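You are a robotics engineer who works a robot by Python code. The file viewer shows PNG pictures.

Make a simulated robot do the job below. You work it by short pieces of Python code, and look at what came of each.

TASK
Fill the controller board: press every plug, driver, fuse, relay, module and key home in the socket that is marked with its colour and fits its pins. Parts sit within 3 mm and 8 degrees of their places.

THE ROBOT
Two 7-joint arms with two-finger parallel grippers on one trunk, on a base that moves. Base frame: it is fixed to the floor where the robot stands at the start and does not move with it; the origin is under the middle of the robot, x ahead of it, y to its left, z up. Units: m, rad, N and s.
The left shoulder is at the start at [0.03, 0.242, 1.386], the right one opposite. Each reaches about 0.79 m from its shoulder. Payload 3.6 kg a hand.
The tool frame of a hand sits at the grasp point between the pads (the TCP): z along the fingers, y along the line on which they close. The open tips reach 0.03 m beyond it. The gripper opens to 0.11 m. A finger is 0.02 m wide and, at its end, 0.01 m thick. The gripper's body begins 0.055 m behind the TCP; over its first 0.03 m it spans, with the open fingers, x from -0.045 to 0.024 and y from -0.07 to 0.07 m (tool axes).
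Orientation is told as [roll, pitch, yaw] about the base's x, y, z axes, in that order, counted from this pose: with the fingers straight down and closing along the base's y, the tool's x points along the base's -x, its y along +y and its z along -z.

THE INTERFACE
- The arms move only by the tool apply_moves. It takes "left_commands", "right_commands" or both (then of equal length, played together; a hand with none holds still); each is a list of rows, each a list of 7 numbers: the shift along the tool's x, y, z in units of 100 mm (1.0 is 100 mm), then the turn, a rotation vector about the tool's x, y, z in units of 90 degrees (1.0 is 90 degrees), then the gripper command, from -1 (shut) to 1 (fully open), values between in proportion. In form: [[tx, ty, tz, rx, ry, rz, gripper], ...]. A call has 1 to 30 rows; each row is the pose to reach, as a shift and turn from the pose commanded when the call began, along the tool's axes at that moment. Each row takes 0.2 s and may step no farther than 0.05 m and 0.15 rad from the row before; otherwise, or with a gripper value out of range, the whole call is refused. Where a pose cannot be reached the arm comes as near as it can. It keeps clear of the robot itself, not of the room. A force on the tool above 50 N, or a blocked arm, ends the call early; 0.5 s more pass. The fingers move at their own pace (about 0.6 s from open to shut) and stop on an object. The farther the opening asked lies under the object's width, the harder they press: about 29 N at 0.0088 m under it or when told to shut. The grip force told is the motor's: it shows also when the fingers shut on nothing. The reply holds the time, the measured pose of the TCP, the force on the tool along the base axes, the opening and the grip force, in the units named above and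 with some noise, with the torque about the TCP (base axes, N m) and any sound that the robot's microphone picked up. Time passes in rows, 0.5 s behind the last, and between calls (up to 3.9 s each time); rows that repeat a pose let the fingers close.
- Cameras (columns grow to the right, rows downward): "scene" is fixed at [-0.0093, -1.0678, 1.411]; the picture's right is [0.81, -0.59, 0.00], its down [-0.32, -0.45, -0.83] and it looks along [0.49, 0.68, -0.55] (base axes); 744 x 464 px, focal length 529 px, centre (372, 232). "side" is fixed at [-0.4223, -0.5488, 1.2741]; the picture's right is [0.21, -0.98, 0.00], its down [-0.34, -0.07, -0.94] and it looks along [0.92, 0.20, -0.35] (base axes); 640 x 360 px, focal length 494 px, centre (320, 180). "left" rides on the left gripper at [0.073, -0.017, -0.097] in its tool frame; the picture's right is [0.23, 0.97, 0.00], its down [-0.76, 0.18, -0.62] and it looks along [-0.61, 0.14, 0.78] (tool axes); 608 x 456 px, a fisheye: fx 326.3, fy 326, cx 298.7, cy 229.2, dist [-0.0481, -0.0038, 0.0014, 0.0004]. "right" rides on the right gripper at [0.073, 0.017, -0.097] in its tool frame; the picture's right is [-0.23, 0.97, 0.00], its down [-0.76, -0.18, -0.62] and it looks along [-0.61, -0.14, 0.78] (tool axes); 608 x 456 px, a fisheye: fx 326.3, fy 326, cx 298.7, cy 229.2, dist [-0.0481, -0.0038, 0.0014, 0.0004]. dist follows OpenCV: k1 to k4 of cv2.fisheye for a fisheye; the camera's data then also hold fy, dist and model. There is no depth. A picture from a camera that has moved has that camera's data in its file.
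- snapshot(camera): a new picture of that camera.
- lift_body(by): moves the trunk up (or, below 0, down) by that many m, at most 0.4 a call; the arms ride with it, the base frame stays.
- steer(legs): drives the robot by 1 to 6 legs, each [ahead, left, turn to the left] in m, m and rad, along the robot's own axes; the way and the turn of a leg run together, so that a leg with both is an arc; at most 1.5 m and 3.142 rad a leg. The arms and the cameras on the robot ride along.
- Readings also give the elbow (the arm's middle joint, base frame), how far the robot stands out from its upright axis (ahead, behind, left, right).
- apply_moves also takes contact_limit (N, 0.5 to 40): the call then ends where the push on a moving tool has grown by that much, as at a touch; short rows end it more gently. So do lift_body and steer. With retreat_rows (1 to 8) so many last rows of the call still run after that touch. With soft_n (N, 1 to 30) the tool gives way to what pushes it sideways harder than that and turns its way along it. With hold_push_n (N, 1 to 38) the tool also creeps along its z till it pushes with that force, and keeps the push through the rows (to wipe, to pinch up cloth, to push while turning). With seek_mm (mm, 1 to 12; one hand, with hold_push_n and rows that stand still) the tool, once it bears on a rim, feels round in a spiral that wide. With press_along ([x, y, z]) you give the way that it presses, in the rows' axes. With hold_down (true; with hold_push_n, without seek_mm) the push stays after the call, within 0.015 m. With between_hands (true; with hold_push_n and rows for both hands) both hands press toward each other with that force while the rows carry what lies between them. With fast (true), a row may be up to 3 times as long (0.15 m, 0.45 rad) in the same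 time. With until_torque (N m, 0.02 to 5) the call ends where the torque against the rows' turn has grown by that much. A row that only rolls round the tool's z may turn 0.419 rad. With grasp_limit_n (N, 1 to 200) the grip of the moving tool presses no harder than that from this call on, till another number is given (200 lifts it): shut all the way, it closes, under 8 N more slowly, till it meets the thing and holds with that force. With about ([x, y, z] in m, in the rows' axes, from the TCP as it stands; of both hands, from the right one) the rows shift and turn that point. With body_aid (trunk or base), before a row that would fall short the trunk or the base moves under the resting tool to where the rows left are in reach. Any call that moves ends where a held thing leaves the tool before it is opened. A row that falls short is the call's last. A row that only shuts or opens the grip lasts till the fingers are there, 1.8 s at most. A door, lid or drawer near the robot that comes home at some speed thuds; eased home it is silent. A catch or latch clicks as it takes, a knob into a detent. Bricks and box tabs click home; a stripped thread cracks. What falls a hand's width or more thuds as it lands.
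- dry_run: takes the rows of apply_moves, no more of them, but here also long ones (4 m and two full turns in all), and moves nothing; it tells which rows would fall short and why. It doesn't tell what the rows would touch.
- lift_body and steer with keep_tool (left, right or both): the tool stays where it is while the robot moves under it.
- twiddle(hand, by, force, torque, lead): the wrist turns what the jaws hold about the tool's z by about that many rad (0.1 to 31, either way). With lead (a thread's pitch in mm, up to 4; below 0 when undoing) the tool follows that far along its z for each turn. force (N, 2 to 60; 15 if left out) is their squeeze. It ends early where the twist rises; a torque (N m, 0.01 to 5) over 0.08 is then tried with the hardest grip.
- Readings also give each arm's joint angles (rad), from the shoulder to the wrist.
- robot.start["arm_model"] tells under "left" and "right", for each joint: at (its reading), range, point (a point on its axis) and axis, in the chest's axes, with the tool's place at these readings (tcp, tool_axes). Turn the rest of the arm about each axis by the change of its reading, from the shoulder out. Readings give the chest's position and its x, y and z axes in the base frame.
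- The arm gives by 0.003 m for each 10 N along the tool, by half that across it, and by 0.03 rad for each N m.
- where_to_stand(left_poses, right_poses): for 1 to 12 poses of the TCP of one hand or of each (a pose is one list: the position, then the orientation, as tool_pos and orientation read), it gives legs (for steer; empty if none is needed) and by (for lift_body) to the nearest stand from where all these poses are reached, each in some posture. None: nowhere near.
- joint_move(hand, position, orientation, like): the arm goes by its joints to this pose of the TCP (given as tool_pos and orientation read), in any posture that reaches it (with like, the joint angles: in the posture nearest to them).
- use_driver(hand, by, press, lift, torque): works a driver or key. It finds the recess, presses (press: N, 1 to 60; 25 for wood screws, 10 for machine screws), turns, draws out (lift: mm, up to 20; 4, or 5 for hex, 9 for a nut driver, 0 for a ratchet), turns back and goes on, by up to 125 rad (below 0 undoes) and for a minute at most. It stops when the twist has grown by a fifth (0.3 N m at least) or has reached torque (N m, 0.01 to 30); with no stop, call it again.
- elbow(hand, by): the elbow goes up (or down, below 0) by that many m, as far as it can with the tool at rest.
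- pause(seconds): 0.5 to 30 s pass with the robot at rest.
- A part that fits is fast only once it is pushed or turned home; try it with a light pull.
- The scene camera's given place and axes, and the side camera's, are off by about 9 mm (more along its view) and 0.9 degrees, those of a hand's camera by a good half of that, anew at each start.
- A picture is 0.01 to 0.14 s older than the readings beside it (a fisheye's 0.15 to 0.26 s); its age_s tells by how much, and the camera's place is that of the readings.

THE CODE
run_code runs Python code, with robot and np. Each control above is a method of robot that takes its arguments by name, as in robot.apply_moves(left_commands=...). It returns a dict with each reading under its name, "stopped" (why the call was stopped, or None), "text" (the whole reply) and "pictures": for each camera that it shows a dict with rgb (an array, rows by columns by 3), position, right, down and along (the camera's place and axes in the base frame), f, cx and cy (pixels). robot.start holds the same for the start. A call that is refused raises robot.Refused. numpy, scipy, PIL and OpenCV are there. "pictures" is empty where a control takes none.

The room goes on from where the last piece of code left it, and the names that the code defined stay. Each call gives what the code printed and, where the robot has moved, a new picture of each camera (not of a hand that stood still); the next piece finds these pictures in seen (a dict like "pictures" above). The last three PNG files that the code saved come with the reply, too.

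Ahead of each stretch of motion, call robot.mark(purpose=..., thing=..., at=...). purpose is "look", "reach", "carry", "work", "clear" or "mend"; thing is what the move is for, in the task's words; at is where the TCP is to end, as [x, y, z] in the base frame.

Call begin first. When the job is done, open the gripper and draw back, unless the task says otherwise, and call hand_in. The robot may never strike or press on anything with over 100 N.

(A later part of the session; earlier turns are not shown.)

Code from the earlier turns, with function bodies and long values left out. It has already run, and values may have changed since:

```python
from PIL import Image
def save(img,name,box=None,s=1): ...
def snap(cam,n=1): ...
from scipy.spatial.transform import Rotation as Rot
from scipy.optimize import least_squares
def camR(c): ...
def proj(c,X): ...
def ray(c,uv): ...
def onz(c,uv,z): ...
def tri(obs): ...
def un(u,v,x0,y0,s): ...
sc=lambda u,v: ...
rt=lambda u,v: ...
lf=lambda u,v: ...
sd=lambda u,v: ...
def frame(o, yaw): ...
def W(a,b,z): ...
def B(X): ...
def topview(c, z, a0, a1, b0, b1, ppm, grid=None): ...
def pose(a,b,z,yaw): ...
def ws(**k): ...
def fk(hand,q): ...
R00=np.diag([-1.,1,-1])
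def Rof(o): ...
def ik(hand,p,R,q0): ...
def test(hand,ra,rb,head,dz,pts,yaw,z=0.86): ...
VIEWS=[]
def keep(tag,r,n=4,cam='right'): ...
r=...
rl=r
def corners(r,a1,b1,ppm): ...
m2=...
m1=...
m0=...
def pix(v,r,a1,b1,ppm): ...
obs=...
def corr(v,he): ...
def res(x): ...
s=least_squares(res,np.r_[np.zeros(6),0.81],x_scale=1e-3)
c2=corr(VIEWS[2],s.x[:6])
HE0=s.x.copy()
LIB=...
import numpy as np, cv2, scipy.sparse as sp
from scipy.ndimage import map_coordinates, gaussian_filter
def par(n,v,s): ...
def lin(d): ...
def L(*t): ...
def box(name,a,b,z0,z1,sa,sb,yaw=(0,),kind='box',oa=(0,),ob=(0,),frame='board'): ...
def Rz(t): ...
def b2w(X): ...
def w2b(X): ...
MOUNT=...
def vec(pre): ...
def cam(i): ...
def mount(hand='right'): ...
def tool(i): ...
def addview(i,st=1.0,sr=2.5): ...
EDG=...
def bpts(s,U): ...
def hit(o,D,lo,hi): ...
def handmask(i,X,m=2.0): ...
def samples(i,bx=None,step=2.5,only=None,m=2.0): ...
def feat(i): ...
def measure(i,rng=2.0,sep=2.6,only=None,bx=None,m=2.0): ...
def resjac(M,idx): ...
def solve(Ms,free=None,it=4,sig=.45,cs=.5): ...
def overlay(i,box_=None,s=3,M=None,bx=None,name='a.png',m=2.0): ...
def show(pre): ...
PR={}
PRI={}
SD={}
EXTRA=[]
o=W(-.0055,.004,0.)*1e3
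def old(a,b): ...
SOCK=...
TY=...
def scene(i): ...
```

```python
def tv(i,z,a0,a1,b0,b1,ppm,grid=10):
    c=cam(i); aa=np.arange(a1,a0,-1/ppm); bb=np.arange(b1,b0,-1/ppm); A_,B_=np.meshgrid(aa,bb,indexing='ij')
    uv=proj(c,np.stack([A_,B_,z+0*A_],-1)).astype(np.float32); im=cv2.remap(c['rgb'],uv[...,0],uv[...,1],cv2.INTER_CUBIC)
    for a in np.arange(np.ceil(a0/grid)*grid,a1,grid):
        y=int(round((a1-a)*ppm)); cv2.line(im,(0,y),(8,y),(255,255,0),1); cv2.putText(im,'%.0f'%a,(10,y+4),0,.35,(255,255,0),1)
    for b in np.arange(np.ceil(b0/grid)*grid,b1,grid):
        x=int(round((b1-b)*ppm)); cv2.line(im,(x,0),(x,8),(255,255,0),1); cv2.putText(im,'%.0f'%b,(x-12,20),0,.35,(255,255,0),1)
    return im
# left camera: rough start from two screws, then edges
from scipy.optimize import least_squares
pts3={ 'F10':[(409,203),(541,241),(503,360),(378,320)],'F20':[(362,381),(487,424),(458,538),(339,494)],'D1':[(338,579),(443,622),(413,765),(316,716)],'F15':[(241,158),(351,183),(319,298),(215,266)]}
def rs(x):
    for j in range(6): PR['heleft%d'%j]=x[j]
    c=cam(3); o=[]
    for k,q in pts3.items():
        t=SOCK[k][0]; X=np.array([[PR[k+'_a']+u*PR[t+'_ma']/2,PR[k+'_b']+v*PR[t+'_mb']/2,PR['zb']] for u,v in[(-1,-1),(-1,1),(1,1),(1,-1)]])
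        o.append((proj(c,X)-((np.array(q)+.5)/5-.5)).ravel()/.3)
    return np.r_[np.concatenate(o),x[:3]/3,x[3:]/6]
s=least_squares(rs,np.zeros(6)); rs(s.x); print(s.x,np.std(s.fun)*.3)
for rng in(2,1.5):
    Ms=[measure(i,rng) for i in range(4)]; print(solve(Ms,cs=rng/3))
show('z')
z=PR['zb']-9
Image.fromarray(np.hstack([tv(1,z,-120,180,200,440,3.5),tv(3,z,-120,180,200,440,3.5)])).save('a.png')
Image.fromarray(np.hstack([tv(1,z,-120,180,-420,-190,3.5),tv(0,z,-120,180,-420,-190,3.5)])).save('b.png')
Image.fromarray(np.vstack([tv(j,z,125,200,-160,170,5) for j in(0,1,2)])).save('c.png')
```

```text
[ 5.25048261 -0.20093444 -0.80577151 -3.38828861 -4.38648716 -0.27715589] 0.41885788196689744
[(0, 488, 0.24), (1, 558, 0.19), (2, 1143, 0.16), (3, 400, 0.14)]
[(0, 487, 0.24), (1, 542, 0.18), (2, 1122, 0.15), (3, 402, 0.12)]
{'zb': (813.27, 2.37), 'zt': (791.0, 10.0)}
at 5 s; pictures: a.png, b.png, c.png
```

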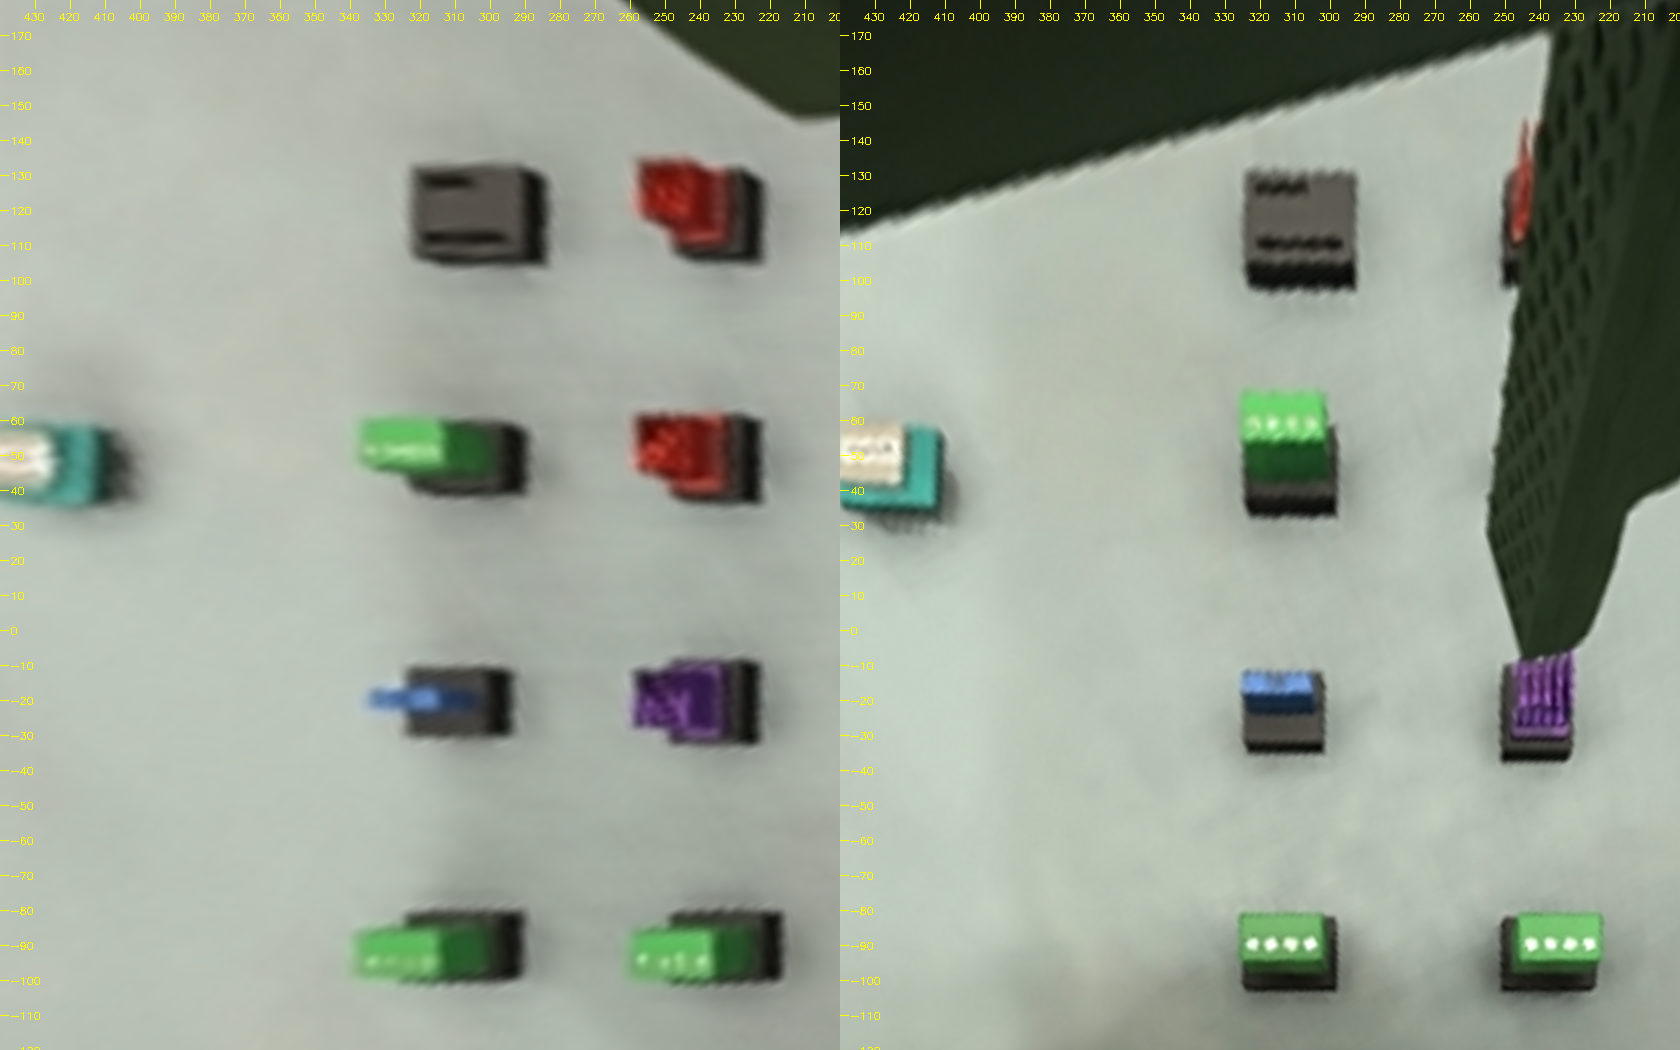

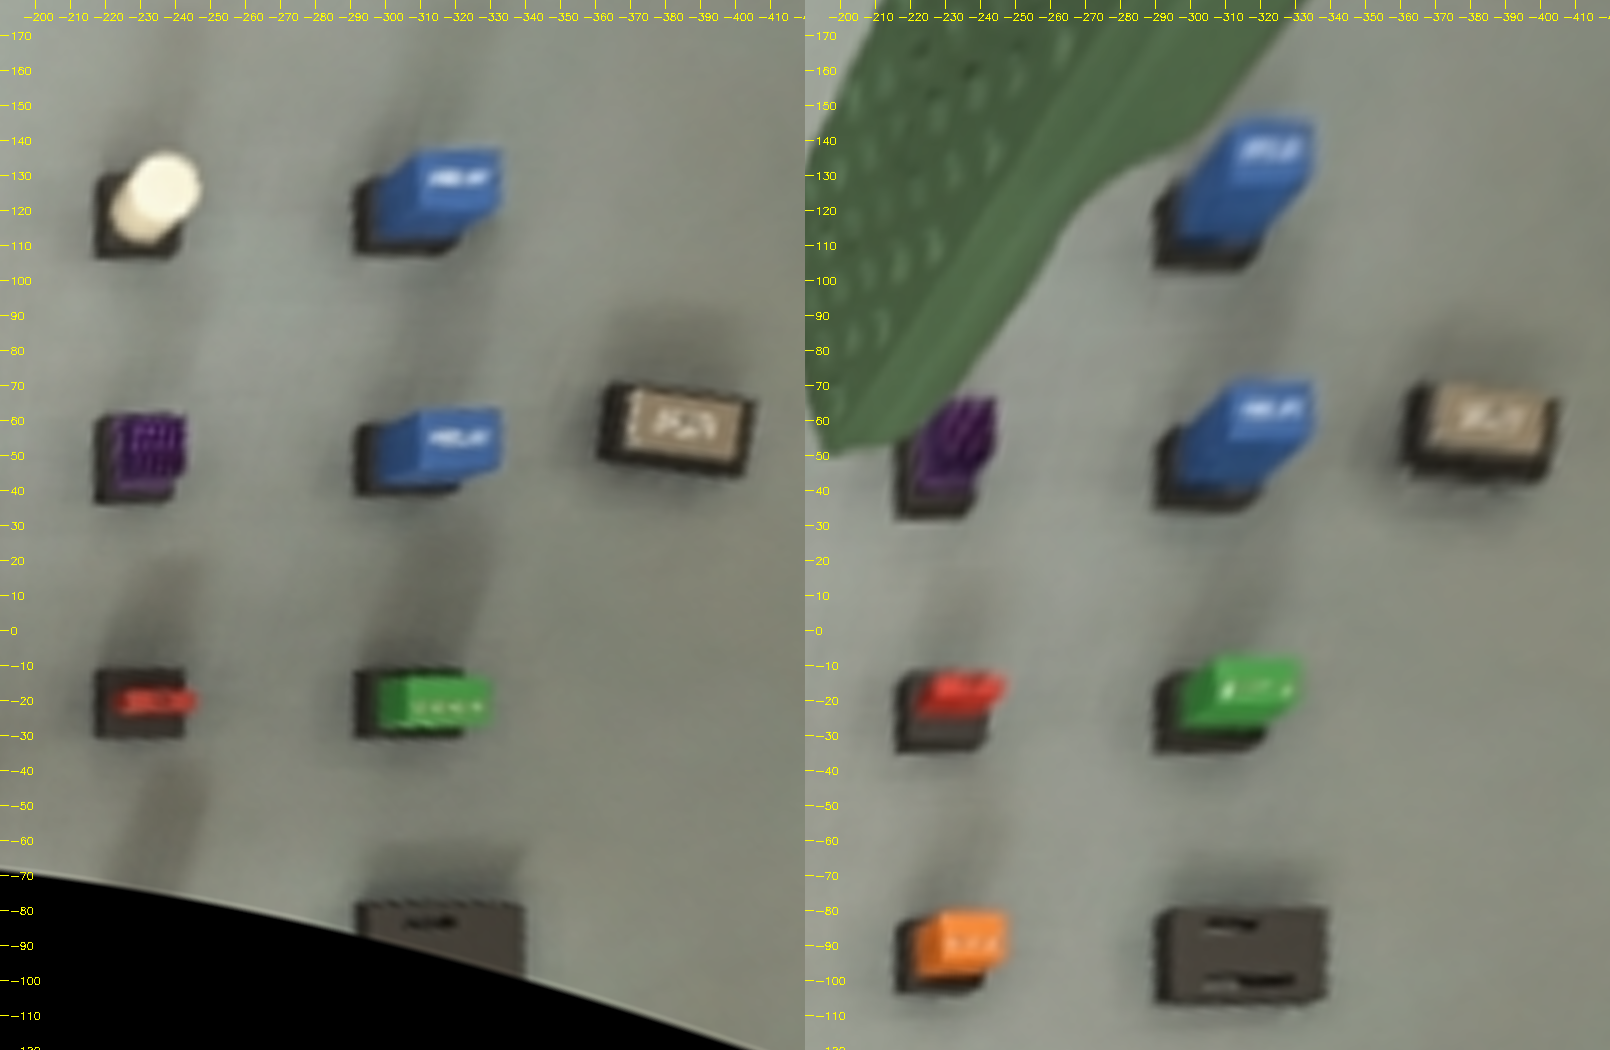

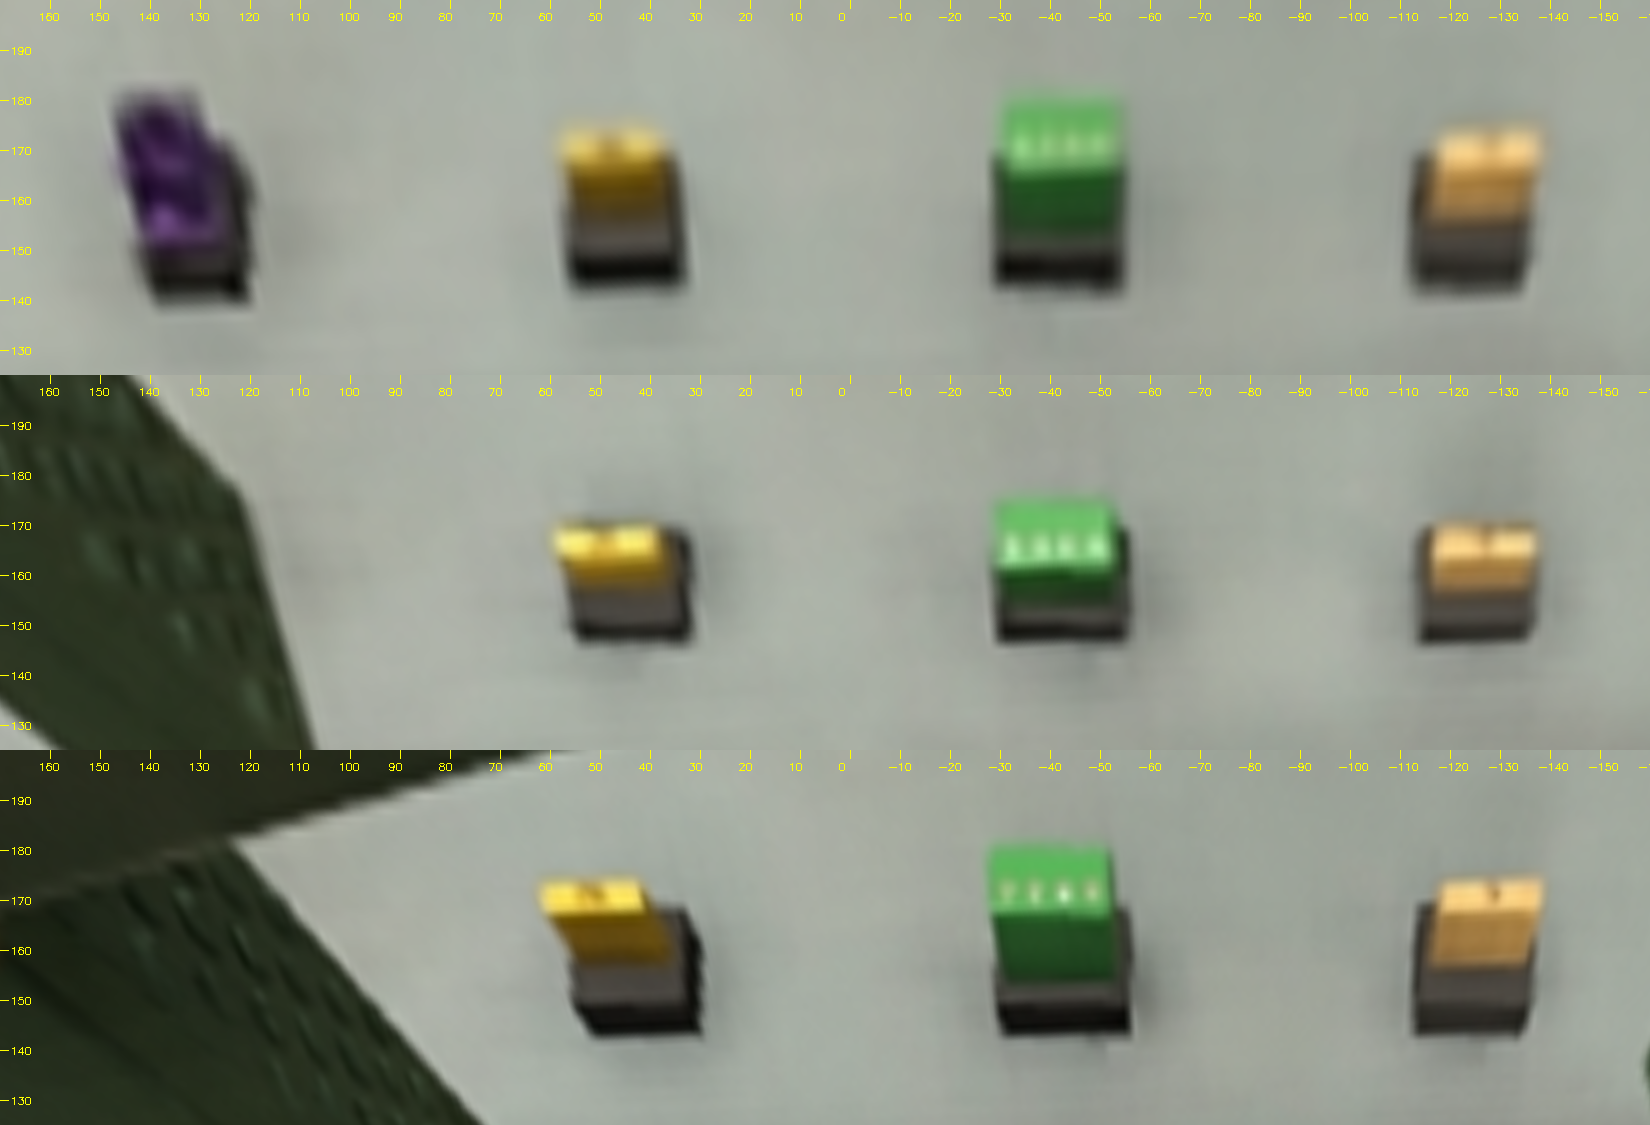

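```python
PART=dict(G1=('p4',-90.5,237),G2=('p4',-90.5,311),G3=('p4',49.5,311),G4=('p4',159.5,-42.5),G5=('p4',-21,-309),OR=('p3',-91,-230),
 P1=('dr',-21,240),P2=('dr',159.5,131),P3=('dr',49.5,-229.5),R1=('dr',49.5,240),R2=('dr',119.5,240),
 FB=('fu',-21,313),FY=('fu',159.5,43.5),FT=('fu',159.5,-124.5),FR=('fu',-21,-231),RL1=('re',49.5,-309),RL2=('re',119.5,-309),KEY=('ke',119.5,-230.5),
 CP=('cp',-92,-317),RA=('ra',119.5,307.5))
PR['zt']=PR['zb']-17; PRI['zt']=(PR['zt'],10)
par('hh',8,2)
HD=dict(p4=(19.5,26),p3=(19.5,21),dr=(23.5,19.5),fu=(19.5,22),re=(19.5,26),ke=(21.5,21.5),cp=(25,43),ra=(25,31))
PD=dict(p4=(13,21.5,18),p3=(13,16.5,18),dr=(20,15,4),fu=(5,19,14),re=(15.5,22,25),ke=(18,18,17),cp=(21,39,5),ra=(21,27,4))
for t in HD:
    par(t+'_ha',HD[t][0],2);par(t+'_hb',HD[t][1],2);par(t+'_pa',PD[t][0],2);par(t+'_pb',PD[t][1],2);par(t+'_ph',PD[t][2],3)
par('dr_ua',14,2);par('dr_ub',14,2);par('dr_uh',13,3)
for k,(t,a,b) in PART.items():
    par(k+'_ha',a,2);par(k+'_hb',b,2)
    if t in('cp','ra'): continue
    par(k+'_da',0,.5);par(k+'_db',0,.5);par(k+'_dy',0,25)
STATE={k:[] for k in PART}   # (first view, state)
def state(k,i):
    s='holder'
    for j,t in STATE[k]:
        if i>=j: s=t
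    return s
def partboxes(k,a,b,z,yaw):
    t=PART[k][0]; bx=[box('p_'+k,a,b,z,z+[t+'_ph'],[t+'_pa'],[t+'_pb'],yaw,kind='cyl' if t=='ke' else 'box')]
    if t=='dr': bx.append(box('u_'+k,a,b,z+['dr_ph'],z+['dr_ph','dr_uh'],['dr_ua'],['dr_ub'],yaw))
    return bx
def scene(i):
    bx=[box('case',[0],[0],['zt'],['zb',-.1],[200],[336],kind='occ')]
    for k,(t,_,_) in SOCK.items():
        bx.append(box('m_'+k,[k+'_a'],[k+'_b'],['zb',1],['zb',1],[t+'_ma'],[t+'_mb'],kind='flat')); bx[-1]['s'][2]=bx[-1]['s'][3]=L('zb')
        bx.append(box('s_'+k,[k+'_a'],[k+'_b'],['zb'],['zb',t+'_sh'],[t+'_sa'],[t+'_sb']))
    bx[0]['s'][3]=L('zb',-1.)
    for k,(t,_,_) in PART.items():
        bx.append(box('h_'+k,[k+'_ha'],[k+'_hb'],['zt'],['zt','hh'],[t+'_ha'],[t+'_hb']))
        s=state(k,i)
        if s=='holder' and t not in('cp','ra'): bx+=partboxes(k,[k+'_ha',k+'_da'],[k+'_hb',k+'_db'],['zt','hh'],[k+'_dy'])
    return bx
for rng in(2,1.5,1.5,1.2):
    Ms=[measure(i,rng) for i in range(4)]; print(solve(Ms,cs=rng/3))
show('z');show('hh');show('he')
for t in TY: show(t+'_')
overlay(2,(0,30,260,260),5,name='a.png'); overlay(3,(150,30,360,290),5,name='b.png')
# finger tips
p,R=mount(); c=dict(VIEWS[2]); c['position']=p; c['right'],c['down'],c['along']=R
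im=cv2.resize(VIEWS[2]['rgb'][100:330,80:560],None,fx=4,fy=4,interpolation=cv2.INTER_CUBIC)
im=(255*(im/255.)**.6).astype(np.uint8)
for sg in(-1,1):
    for x in(-10,10):
        for y in(55,65):
            uv=(proj(c,np.array([[x,sg*y,30],[x,sg*y,-20.]]))-[80,100]+.5)*4-.5; cv2.line(im,tuple(uv[0].astype(int)),tuple(uv[1].astype(int)),(255,0,255),1)
Image.fromarray(im).save('c.png')
```

```text
[(0, 629, 0.22), (1, 738, 0.18), (2, 1488, 0.15), (3, 572, 0.13)]
[(0, 642, 0.21), (1, 757, 0.17), (2, 1541, 0.13), (3, 603, 0.11)]
[(0, 652, 0.2), (1, 746, 0.16), (2, 1488, 0.13), (3, 597, 0.11)]
[(0, 645, 0.21), (1, 729, 0.15), (2, 1516, 0.12), (3, 594, 0.11)]
{'zb': (814.19, 2.15), 'zt': (794.22, 2.16)}
{'hh': (8.67, 0.14)}
{'heright0': (np.float64(-0.49), 2.2), 'heright1': (np.float64(-0.8), 2.2), 'heright2': (np.float64(0.9), 2.16), 'heright3': (np.float64(0.57), 1.98), 'heright4': (np.float64(-3.45), 2.66), 'heright5': (np.float64(-3.77), 3.15), 'heleft0': (np.float64(0.96), 2.2), 'heleft1': (np.float64(0.41), 2.22), 'heleft2': (np.float64(-0.66), 2.17), 'heleft3': (np.float64(-4.07), 2.79), 'heleft4': (np.float64(-6.02), 3.24), 'heleft5': (np.float64(-3.16), 3.44)}
{'p4_ma': (26.25, 0.23), 'p4_mb': (36.76, 0.15), 'p4_sa': (15.28, 0.26), 'p4_sb': (26.12, 0.15), 'p4_sh': (7.76, 0.17), 'p4_ha': (19.78, 0.39), 'p4_hb': (26.78, 0.36), 'p4_pa': (12.77, 0.11), 'p4_pb': (22.53, 0.24), 'p4_ph': (15.82, 0.2)}
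{'p3_ma': (26.72, 0.39), 'p3_mb': (31.33, 0.22), 'p3_sa': (15.46, 0.46), 'p3_sb': (21.7, 0.32), 'p3_sh': (7.55, 0.35), 'p3_ha': (19.5, 2.0), 'p3_hb': (22.07, 1.67), 'p3_pa': (12.61, 0.72), 'p3_pb': (17.23, 0.71), 'p3_ph': (15.89, 1.86)}
{'dr_ma': (34.37, 0.11), 'dr_mb': (29.53, 0.1), 'dr_sa': (23.48, 0.14), 'dr_sb': (18.5, 0.11), 'dr_sh': (7.9, 0.13), 'dr_ha': (24.54, 0.27), 'dr_hb': (20.35, 0.34), 'dr_pa': (20.0, 2.0), 'dr_pb': (15.0, 2.0), 'dr_ph': (3.69, 2.13), 'dr_ua': (15.81, 0.33), 'dr_ub': (12.83, 0.26), 'dr_uh': (12.69, 2.13)}
{'re_ma': (30.33, 0.21), 're_mb': (36.06, 0.24), 're_sa': (19.79, 0.16), 're_sb': (25.48, 2.0), 're_sh': (9.28, 0.4), 're_ha': (19.84, 0.38), 're_hb': (26.5, 0.48), 're_pa': (15.56, 0.19), 're_pb': (22.08, 0.27), 're_ph': (21.86, 0.34)}
{'fu_ma': (23.57, 0.12), 'fu_mb': (32.9, 0.19), 'fu_sa': (13.24, 0.13), 'fu_sb': (21.85, 0.19), 'fu_sh': (7.95, 0.16), 'fu_ha': (19.96, 0.26), 'fu_hb': (23.18, 0.18), 'fu_pa': (5.28, 0.21), 'fu_pb': (18.87, 0.43), 'fu_ph': (12.31, 0.21)}
{'cp_ma': (33.44, 0.2), 'cp_mb': (51.39, 0.28), 'cp_sa': (25.16, 0.23), 'cp_sb': (42.99, 0.16), 'cp_sh': (7.93, 0.22), 'cp_ha': (25.42, 1.81), 'cp_hb': (44.56, 0.42), 'cp_pa': (21.0, 2.0), 'cp_pb': (39.0, 2.0), 'cp_ph': (5.0, 3.0)}
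{'ra_ma': (35.96, 0.35), 'ra_mb': (42.28, 0.23), 'ra_sa': (25.0, 2.0), 'ra_sb': (32.38, 0.42), 'ra_sh': (6.84, 0.99), 'ra_ha': (25.67, 0.6), 'ra_hb': (31.68, 0.65), 'ra_pa': (21.0, 2.0), 'ra_pb': (27.0, 2.0), 'ra_ph': (4.0, 3.0)}
{'ke_ma': (30.52, 0.37), 'ke_mb': (31.53, 0.23), 'ke_sa': (21.5, 2.0), 'ke_sb': (21.56, 0.31), 'ke_sh': (8.05, 2.17), 'ke_ha': (22.02, 0.37), 'ke_hb': (21.95, 0.37), 'ke_pa': (18.12, 0.32), 'ke_pb': (18.6, 0.33), 'ke_ph': (16.25, 0.46)}
at 5 s; pictures: a.png, b.png, c.png
```

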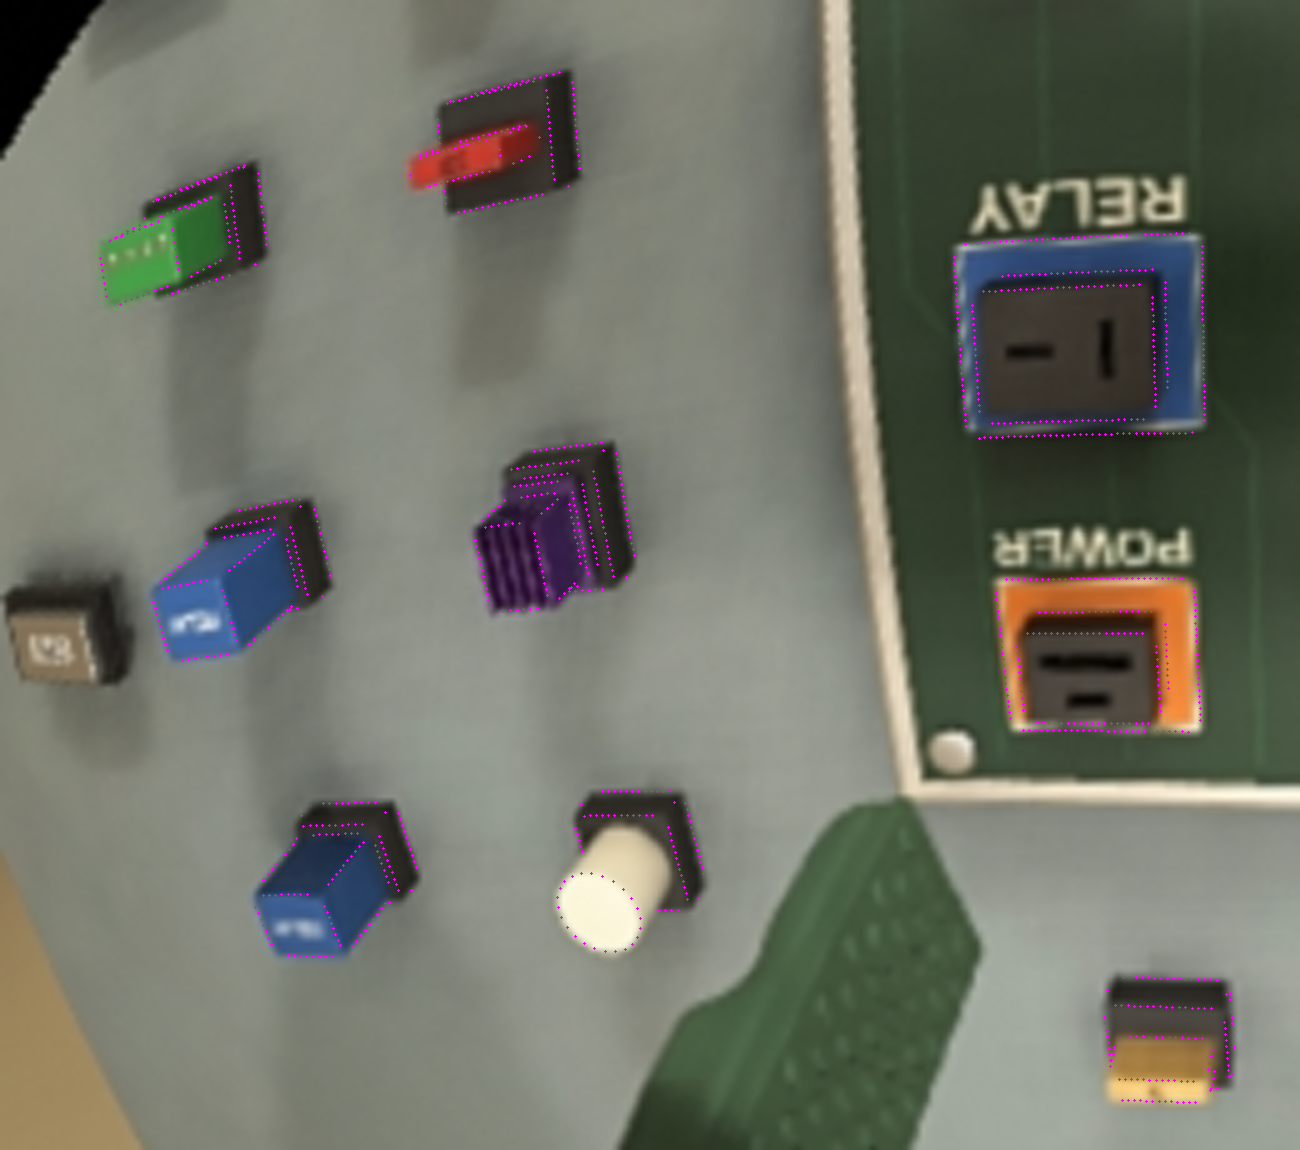

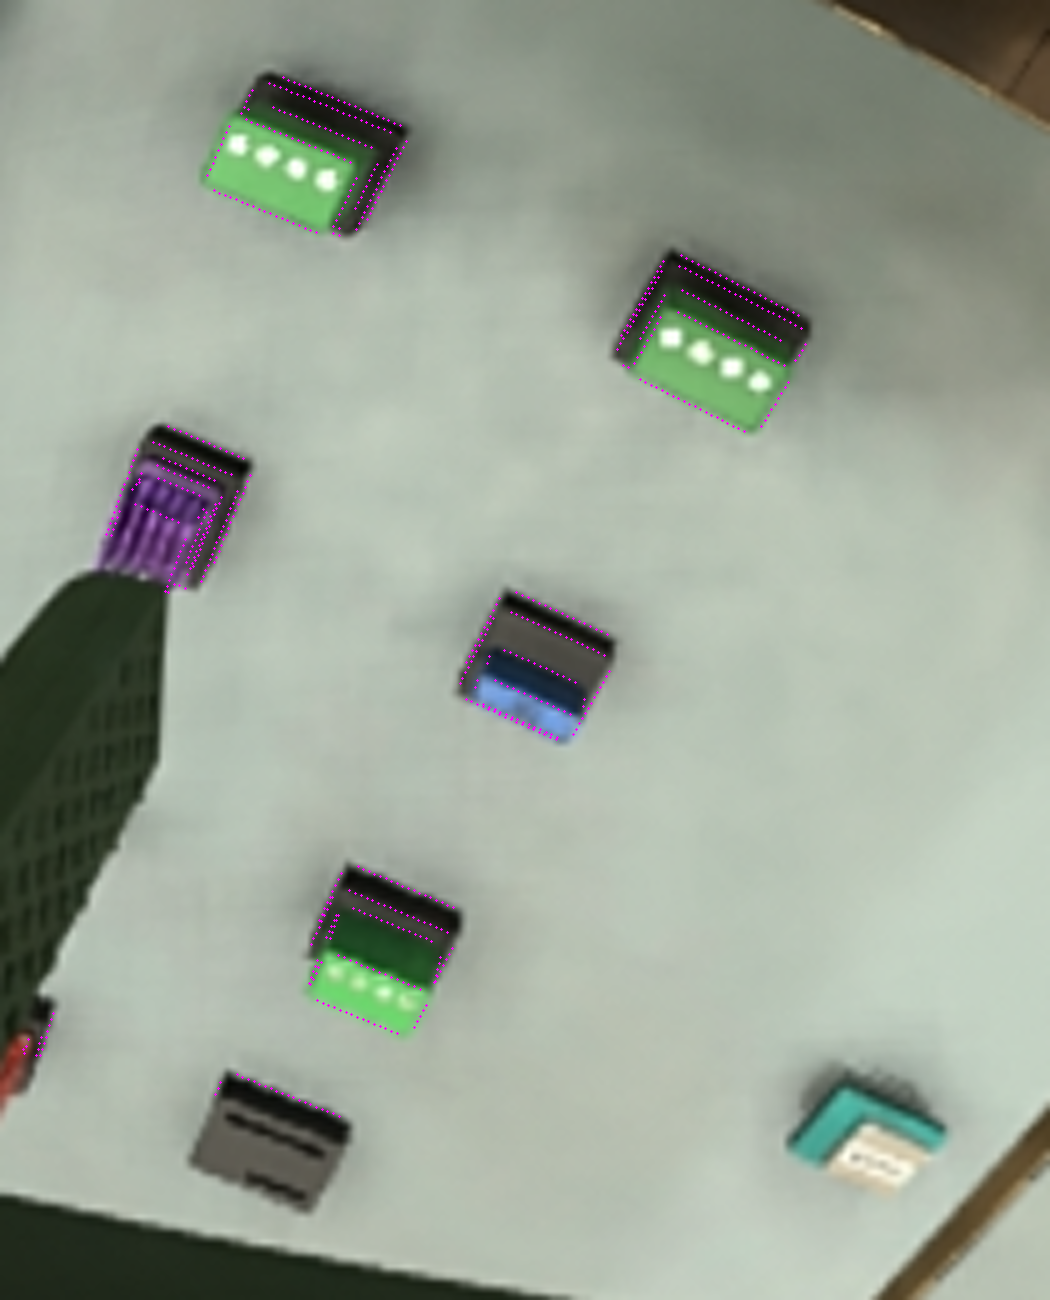

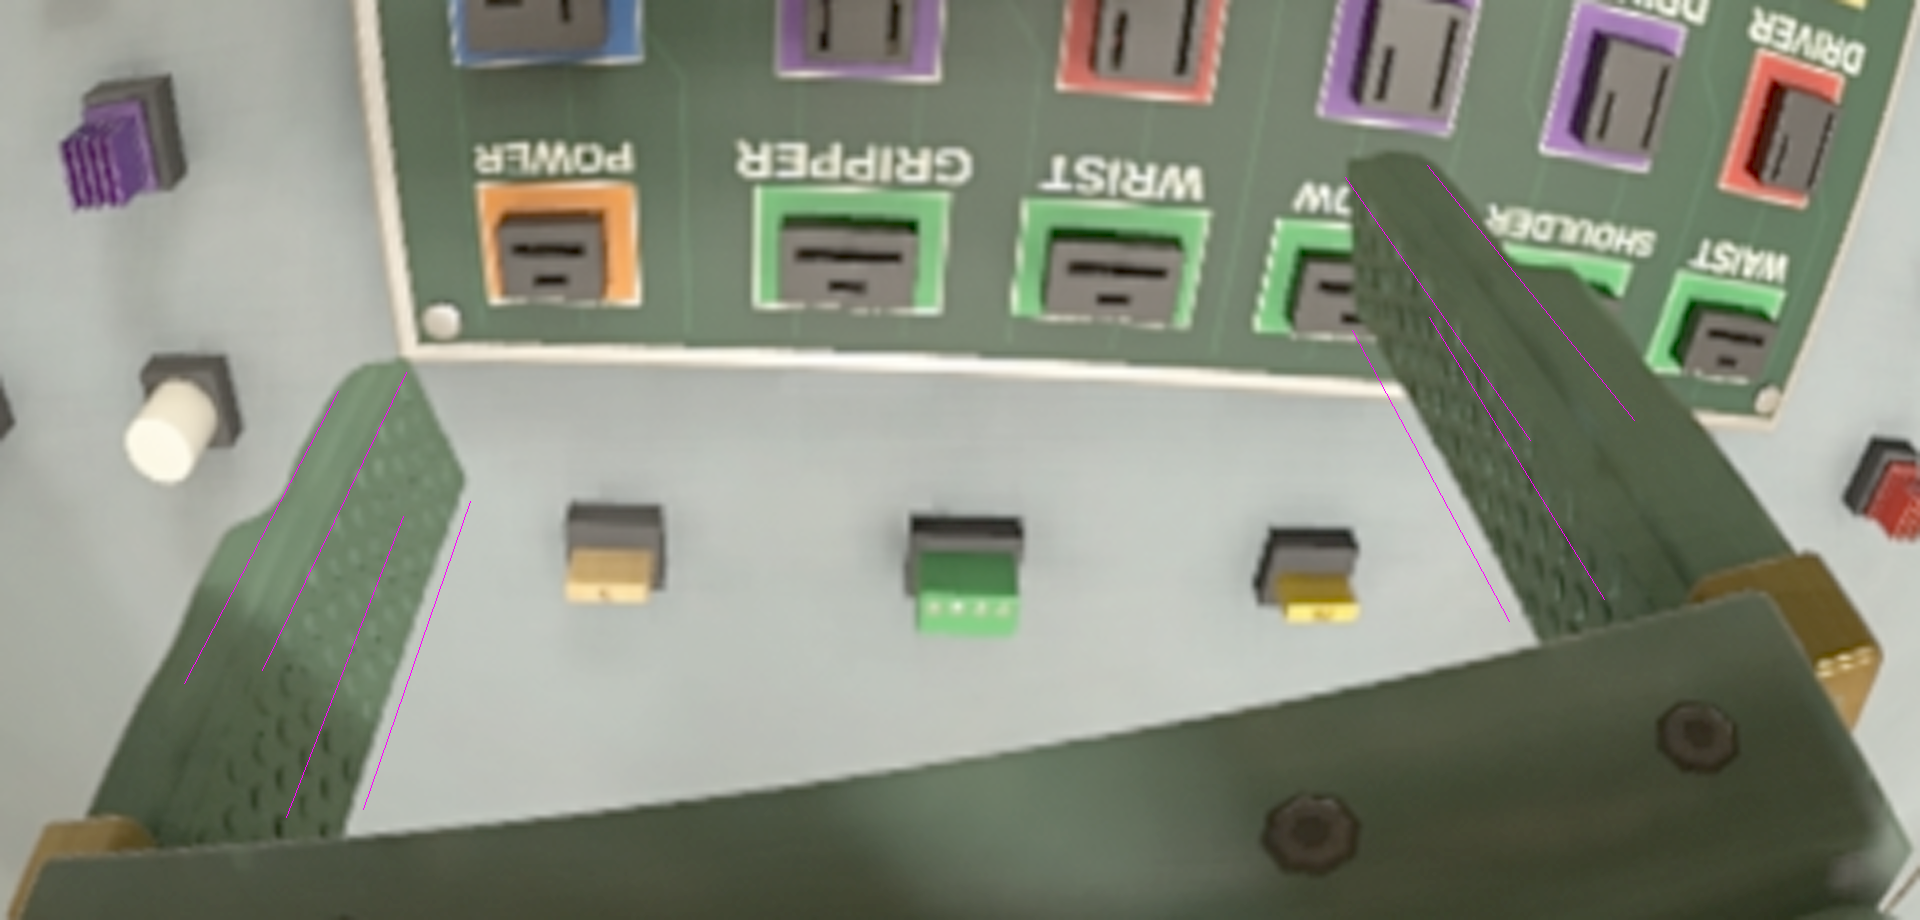

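```python
par('tipz',30,.7);par('fw',10,.3)
f4=lambda u,v:un(u,v,80,100,4)
def fing():
    p,R=mount(); c=dict(VIEWS[2]); c['position']=p; c['right'],c['down'],c['along']=R; z=PR['tipz']; w=PR['fw']; o=[]
    for X,uv in[((-w,-55,z),f4(466,482)),((-w,55,z),f4(1356,308)),((w,-55,z),f4(408,360)),((w,55,z),f4(1347,160))]:
        o+=list((proj(c,np.array(X))-uv)/.8)
    for y,uv in[(-55,f4(345,832)),(55,f4(1540,645))]:
        q=proj(c,np.array([[-w,y,-18.],[-w,y,-26.]])); t=q[1]-q[0]; t/=np.linalg.norm(t); d=uv-q[0]; o.append((t[0]*d[1]-t[1]*d[0])/.8)
    return np.array(o)
EXTRA[:]=[(fing,['heright%d'%j for j in range(6)]+['tipz','fw'])]
print(fing()*.8)
for rng in(1.5,1.2):
    print(solve(Ms,cs=rng/3)); Ms=[measure(i,rng) for i in range(4)]
print(np.round(fing()*.8,2)); show('he');show('z');show('tipz');show('fw');show('v');show('o')
for i in range(3):
    p,R=tool(i); print(i,np.round(b2w(p)-VIEWS[i]['tcp']*1e3,2),np.round(Rot.from_matrix(Rz(PR['oyaw']/1e3)@R@Rof(VIEWS[i]['ori']).T).as_rotvec()*1e3,1), VIEWS[i]['age_s'])
print(rl['pictures'].keys(), seen['right']['position'],VIEWS[2]['position'])
LIB2=r'''
from scipy.spatial.transform import Slerp
def Rtool(yaw=0.): return Rz(np.radians(yaw))@R00          # in the board frame
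def path(p0,pts,vmax=36.,nmin=3,rad=25.):
    """polyline with rounded corners, eased, as points 0.2 s apart (mm)"""
    P=[np.array(p0,float)]+[np.array(p,float) for p in pts]; C=[P[0]]
    for j in range(1,len(P)-1):
        u,v=P[j-1]-P[j],P[j+1]-P[j]; lu,lv=np.linalg.norm(u)+1e-9,np.linalg.norm(v)+1e-9
        A=P[j]+u/lu*min(rad,lu*.5); Bq=P[j]+v/lv*min(rad,lv*.5)
        for t in np.linspace(0,1,9): C.append((1-t)**2*A+2*t*(1-t)*P[j]+t*t*Bq)
    C.append(P[-1]); C=np.array(C); s=np.r_[0,np.cumsum(np.linalg.norm(np.diff(C,axis=0),axis=1)+1e-9)]
    n=int(max(nmin,np.ceil(s[-1]/vmax)+4 if s[-1]>45 else np.ceil(s[-1]/10)+1)); n=min(n,29)
    t=np.arange(n)+.5; w=np.minimum(1,np.minimum(t,n-t)/3.5)**1.5+.03; u=np.cumsum(w)/w.sum()
    return np.stack([np.interp(u*s[-1],s,C[:,k]) for k in range(3)],1),u
def mkrows(p0,R0,Q,u,R1,g):
    rv=Rot.from_matrix(R0.T@R1).as_rotvec(); g=np.broadcast_to(g,len(Q))
    return [[float(x) for x in np.r_[R0.T@(q-p0)/100,rv*uu/(np.pi/2),gg]] for q,uu,gg in zip(Q,u,g)]
def G(op): return float(np.clip(op/55-1,-1,1))
def brief(r):
    import re
    skip=('left_','trunk','robot x','stands','chest','right_elbow')
    print(' | '.join(l for l in r['text'].split('\n') if not l.startswith(skip)))
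'''
open('lib2.py','w').write(LIB2); exec(LIB2)
p0,R0=tool(2); print(p0)
ztop=PR['zt']+PR['hh']+PR['p4_ph']
tgt=np.array([PR['G4_ha']+PR['G4_da'],PR['G4_hb']+PR['G4_db'],ztop+12+30])
# left hand aside
pl=np.array(rl['left_tool_pos'])*1e3; Rl=Rof(rl['left_orientation'])
Ql,ul=path(pl,[pl+[-40,120,70],[400,310,1060]],vmax=42,rad=80); n=len(Ql); print(n)
Q,u=path(p0,[tgt+[-15,0,35],tgt],nmin=n,rad=50)
rowsR=mkrows(p0,R0,Q,u,Rtool(0),np.interp(u,[0,.7],[1,G(36)])); rowsL=mkrows(pl,Rl,Ql,ul,Rl,1)
print(robot.dry_run(left_commands=rowsL,right_commands=rowsR)['text'])
```

```text
[ 1.00096966  4.94045425 -0.84540315  5.60069679 -0.45507729  3.21131884
 -0.41671511  4.37950026  2.77373541 -4.35484116]
[(0, 645, 0.2), (1, 729, 0.15), (2, 1516, 0.13), (3, 594, 0.11)]
[(0, 639, 0.21), (1, 760, 0.16), (2, 1518, 0.13), (3, 583, 0.11)]
[ 0.5   0.33 -0.26  0.34 -0.38 -0.62  0.08  0.12 -0.03  0.05]
{'heright0': (np.float64(-0.52), 0.38), 'heright1': (np.float64(1.26), 0.53), 'heright2': (np.float64(1.74), 0.67), 'heright3': (np.float64(0.31), 1.98), 'heright4': (np.float64(-2.84), 2.29), 'heright5': (np.float64(-4.17), 2.05), 'heleft0': (np.float64(0.02), 1.31), 'heleft1': (np.float64(1.75), 1.44), 'heleft2': (np.float64(-0.01), 1.41), 'heleft3': (np.float64(-3.54), 2.81), 'heleft4': (np.float64(-5.72), 2.99), 'heleft5': (np.float64(-3.25), 2.99)}
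{'zb': (814.68, 1.07), 'zt': (794.71, 1.08)}
{'tipz': (30.06, 0.67)}
{'fw': (9.65, 0.16)}
{'v0_0': (0.29, 0.71), 'v0_1': (-0.65, 0.68), 'v0_2': (-0.17, 0.63), 'v0_3': (0.89, 1.61), 'v0_4': (0.46, 1.56), 'v0_5': (0.34, 1.39), 'v1_0': (0.23, 0.64), 'v1_1': (-1.13, 0.69), 'v1_2': (-0.72, 0.63), 'v1_3': (-2.74, 1.72), 'v1_4': (0.8, 1.47), 'v1_5': (0.04, 1.42), 'v2_0': (-0.55, 0.65), 'v2_1': (1.5, 0.65), 'v2_2': (0.89, 0.61), 'v2_3': (1.45, 1.55), 'v2_4': (-1.94, 1.46), 'v2_5': (-0.36, 1.36), 'v3_0': (0.0, 0.95), 'v3_1': (0.19, 0.96), 'v3_2': (-0.0, 0.96), 'v3_3': (-0.61, 2.32), 'v3_4': (-0.99, 2.33), 'v3_5': (-0.56, 2.33)}
{'ox': (493.11, 0.85), 'oy': (-431.24, 0.81), 'oyaw': (-277.17, 2.91)}
0 [-1.11  1.44  1.55] [-0.5 -0.2 -0.2] 0.203
1 [-2.67  3.11  0.51] [-0.9  2.6  0.1] 0.203
2 [0.85 0.96 1.78] [-0.5 -1.9 -0.5] 0.208
dict_keys([]) [ 0.4303 -0.4886  1.0376] [ 0.4303 -0.4886  1.0376]
[ 32.09055719 -69.16780127 940.98227657]
15
left hand would fall short: row 8, 9, 10, 11, 12, 13, 14, 15 (row 8: joint 4 at its end (1 is at the shoulder); short by 0.031 m and 0.0 rad; another posture of the arm reaches the last pose; with body_aid the robot looks for a place from which the rows are in reach)
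at 5 s; pictures: scene, side
```

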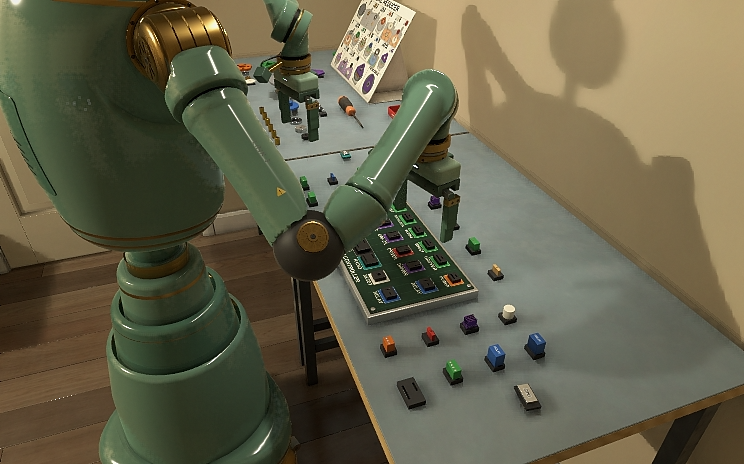

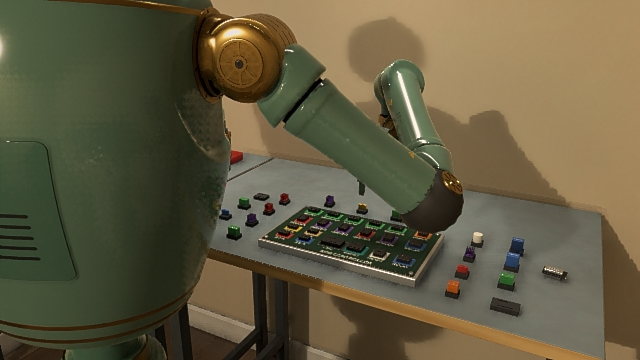

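```python
Ql,ul=path(pl,[pl+[25,120,45],[510,270,1020]],vmax=42,rad=80); n=len(Ql)
Q,u=path(p0,[tgt+[-15,0,35],tgt],nmin=n,rad=50)
rowsR=mkrows(p0,R0,Q,u,Rtool(0),np.interp(u,[0,.7],[1,G(36)])); rowsL=mkrows(pl,Rl,Ql,ul,Rl,1)
t=robot.dry_run(left_commands=rowsL,right_commands=rowsR)['text']; print(n,t)
def mark(purpose,thing,p): robot.mark(purpose=purpose,thing=thing,at=[float(x) for x in np.round(b2w(p)/1e3,4)])
if 'short' not in t or 'no row' in t.lower():
    mark('reach','green plug',tgt)
    r=robot.apply_moves(left_commands=rowsL,right_commands=rowsR); print(r['text'])
    v=keep('hover G4',r); i=len(VIEWS)-1; addview(i)
    print(r['pictures']['right']['position'],v['position'],v['psd'],v['age_s'],r['pictures']['right']['age_s'])
    overlay(i,None,3)
```

```text
14 every row is in reach
t: 7.9
left_tool_pos: [0.5098, 0.2715, 1.0203]
left_orientation: [-0.002, 0.001, -0.002]
left_contact_force: [0.1, 0.5, -1.2]
left_ft_torque: [0.01, 0.04, -0.04]
left_opening: 0.1099
left_grip_force: 0.1
left_joint angles: [2.231, 1.407, -2.115, 2.222, 2.194, -1.815, 1.36]
left_elbow: [0.2874, 0.4565, 1.2301]
right_tool_pos: [0.6354, -0.5165, 0.8594]
right_orientation: [0.003, 0.006, -0.276]
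right_contact_force: [-0.2, -0.8, -0.4]
right_ft_torque: [0.0, -0.01, 0.0]
right_opening: 0.0357
right_grip_force: 0.0
right_joint angles: [0.588, 0.476, 0.051, 1.457, 2.553, 2.55, 2.292]
right_elbow: [0.3632, -0.4753, 0.9689]
left joints allow a turn about the tool's z of: [4.363, -1.571]
right joints allow a turn about the tool's z of: [1.222, -5.411]
trunk travel left (down, up): [-0.32, 0.443]
robot x, y, heading: [0.1481, -0.0885, -0.005]
stands out: [0.547, 0.312, 0.615, 0.488]
chest position: [0.1942, -0.0894, 1.2049]
chest axes: [[0.9914, -0.0001, -0.1308], [0.0001, 1.0, 0.0], [0.1308, 0.0, 0.9914]]
Traceback (most recent call last):
  File "code14", line 11, in <module>
    print(r['pictures']['right']['position'],v['position'],v['psd'],v['age_s'],r['pictures']['right']['age_s'])
          ~~~~~~~~~~~~~^^^^^^^^^
KeyError: 'right'
at 8 s; pictures: scene, right, left, side
```

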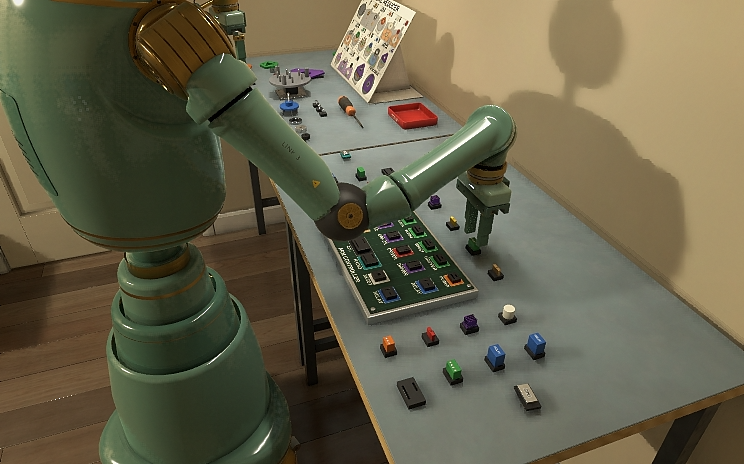

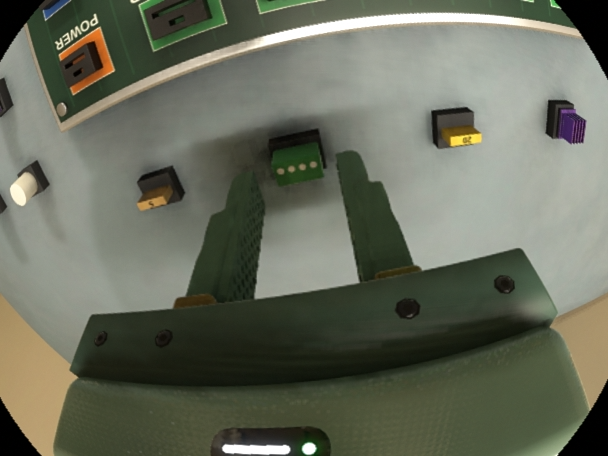

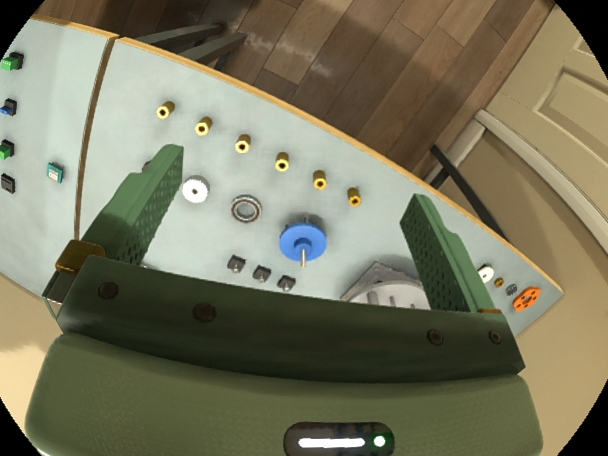

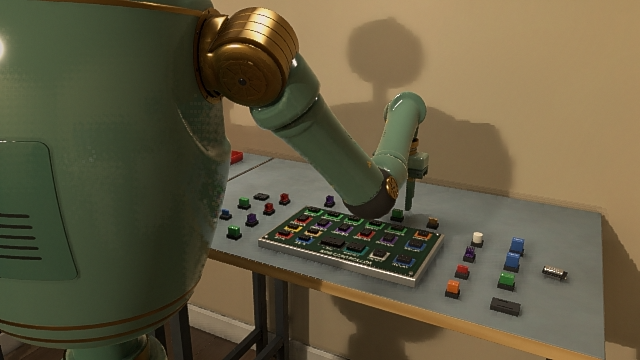

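```python
i=4; v=VIEWS[i]
print(seen['right']['position'],v['position'],v['psd'],v['age_s'],seen['right']['age_s'],np.abs(seen['right']['rgb']-v['f32']).mean())
def fitview(i,rngs=(4,3,2,1.5,1.2),extra=lambda k:False,**kw):
    for rng in rngs:
        M=measure(i,rng,**kw); st=solve([M],free=lambda k:k.startswith('v%d_'%i) or extra(k),cs=rng/3,it=3)
    MS[i]=M; return st
MS=dict(enumerate(Ms))
print(fitview(i)); show('v4')
def refit(ids=None,rng=1.2,it=3):
    for j in (ids if ids is not None else MS): MS[j]=measure(j,rng)
    return solve(list(MS.values()),cs=.4,it=it)
print(refit()); print(refit())
show('he');show('z');show('v4');show('G4');show('p4');show('hh')
p,R=tool(i); print(p,Rot.from_matrix(R@R00.T).as_rotvec()*1e3, np.round(b2w(p)-v['tcp']*1e3,2))
overlay(i,(200,80,400,260),8,M=MS[i],name='a.png'); overlay(i,(0,0,608,230),3,name='b.png')
```

```text
[ 0.5697 -0.4782  0.9573] [ 0.5697 -0.4782  0.9573] [0. 0. 0.] 0.177 0.177 6.193111
[(4, 544, 0.2)]
{'v4_0': (0.71, 0.08), 'v4_1': (0.28, 0.15), 'v4_2': (1.88, 0.07), 'v4_3': (1.58, 1.01), 'v4_4': (1.18, 0.36), 'v4_5': (2.95, 0.25)}
[(0, 650, 0.2), (1, 730, 0.16), (2, 1479, 0.13), (3, 582, 0.11), (4, 544, 0.09)]
[(0, 639, 0.2), (1, 750, 0.16), (2, 1471, 0.13), (3, 585, 0.11), (4, 528, 0.08)]
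{'heright0': (np.float64(-0.54), 0.34), 'heright1': (np.float64(1.12), 0.51), 'heright2': (np.float64(1.77), 0.67), 'heright3': (np.float64(1.26), 1.69), 'heright4': (np.float64(-3.07), 1.98), 'heright5': (np.float64(-4.23), 1.95), 'heleft0': (np.float64(0.11), 1.24), 'heleft1': (np.float64(1.99), 1.39), 'heleft2': (np.float64(-0.19), 1.37), 'heleft3': (np.float64(-3.7), 2.8), 'heleft4': (np.float64(-5.19), 2.91), 'heleft5': (np.float64(-3.57), 2.91)}
{'zb': (815.17, 0.99), 'zt': (795.1, 1.0)}
{'v4_0': (0.28, 0.65), 'v4_1': (0.42, 0.61), 'v4_2': (1.05, 0.59), 'v4_3': (1.16, 1.78), 'v4_4': (-0.25, 1.44), 'v4_5': (1.26, 1.28)}
{'G4_ha': (160.46, 0.4), 'G4_hb': (-41.41, 0.39), 'G4_da': (0.06, 0.14), 'G4_db': (-0.0, 0.21), 'G4_dy': (3.53, 8.69)}
{'p4_ma': (26.17, 0.12), 'p4_mb': (36.56, 0.12), 'p4_sa': (15.35, 0.15), 'p4_sb': (26.13, 0.1), 'p4_sh': (8.02, 0.14), 'p4_ha': (19.96, 0.23), 'p4_hb': (26.89, 0.25), 'p4_pa': (12.63, 0.1), 'p4_pb': (22.62, 0.22), 'p4_ph': (15.65, 0.17)}
{'hh': (8.77, 0.11)}
[160.49444816 -41.03333996 859.47541083] [1.49499001 3.18170875 0.72105286] [0.6  1.97 0.08]
at 8 s; pictures: a.png, b.png
```

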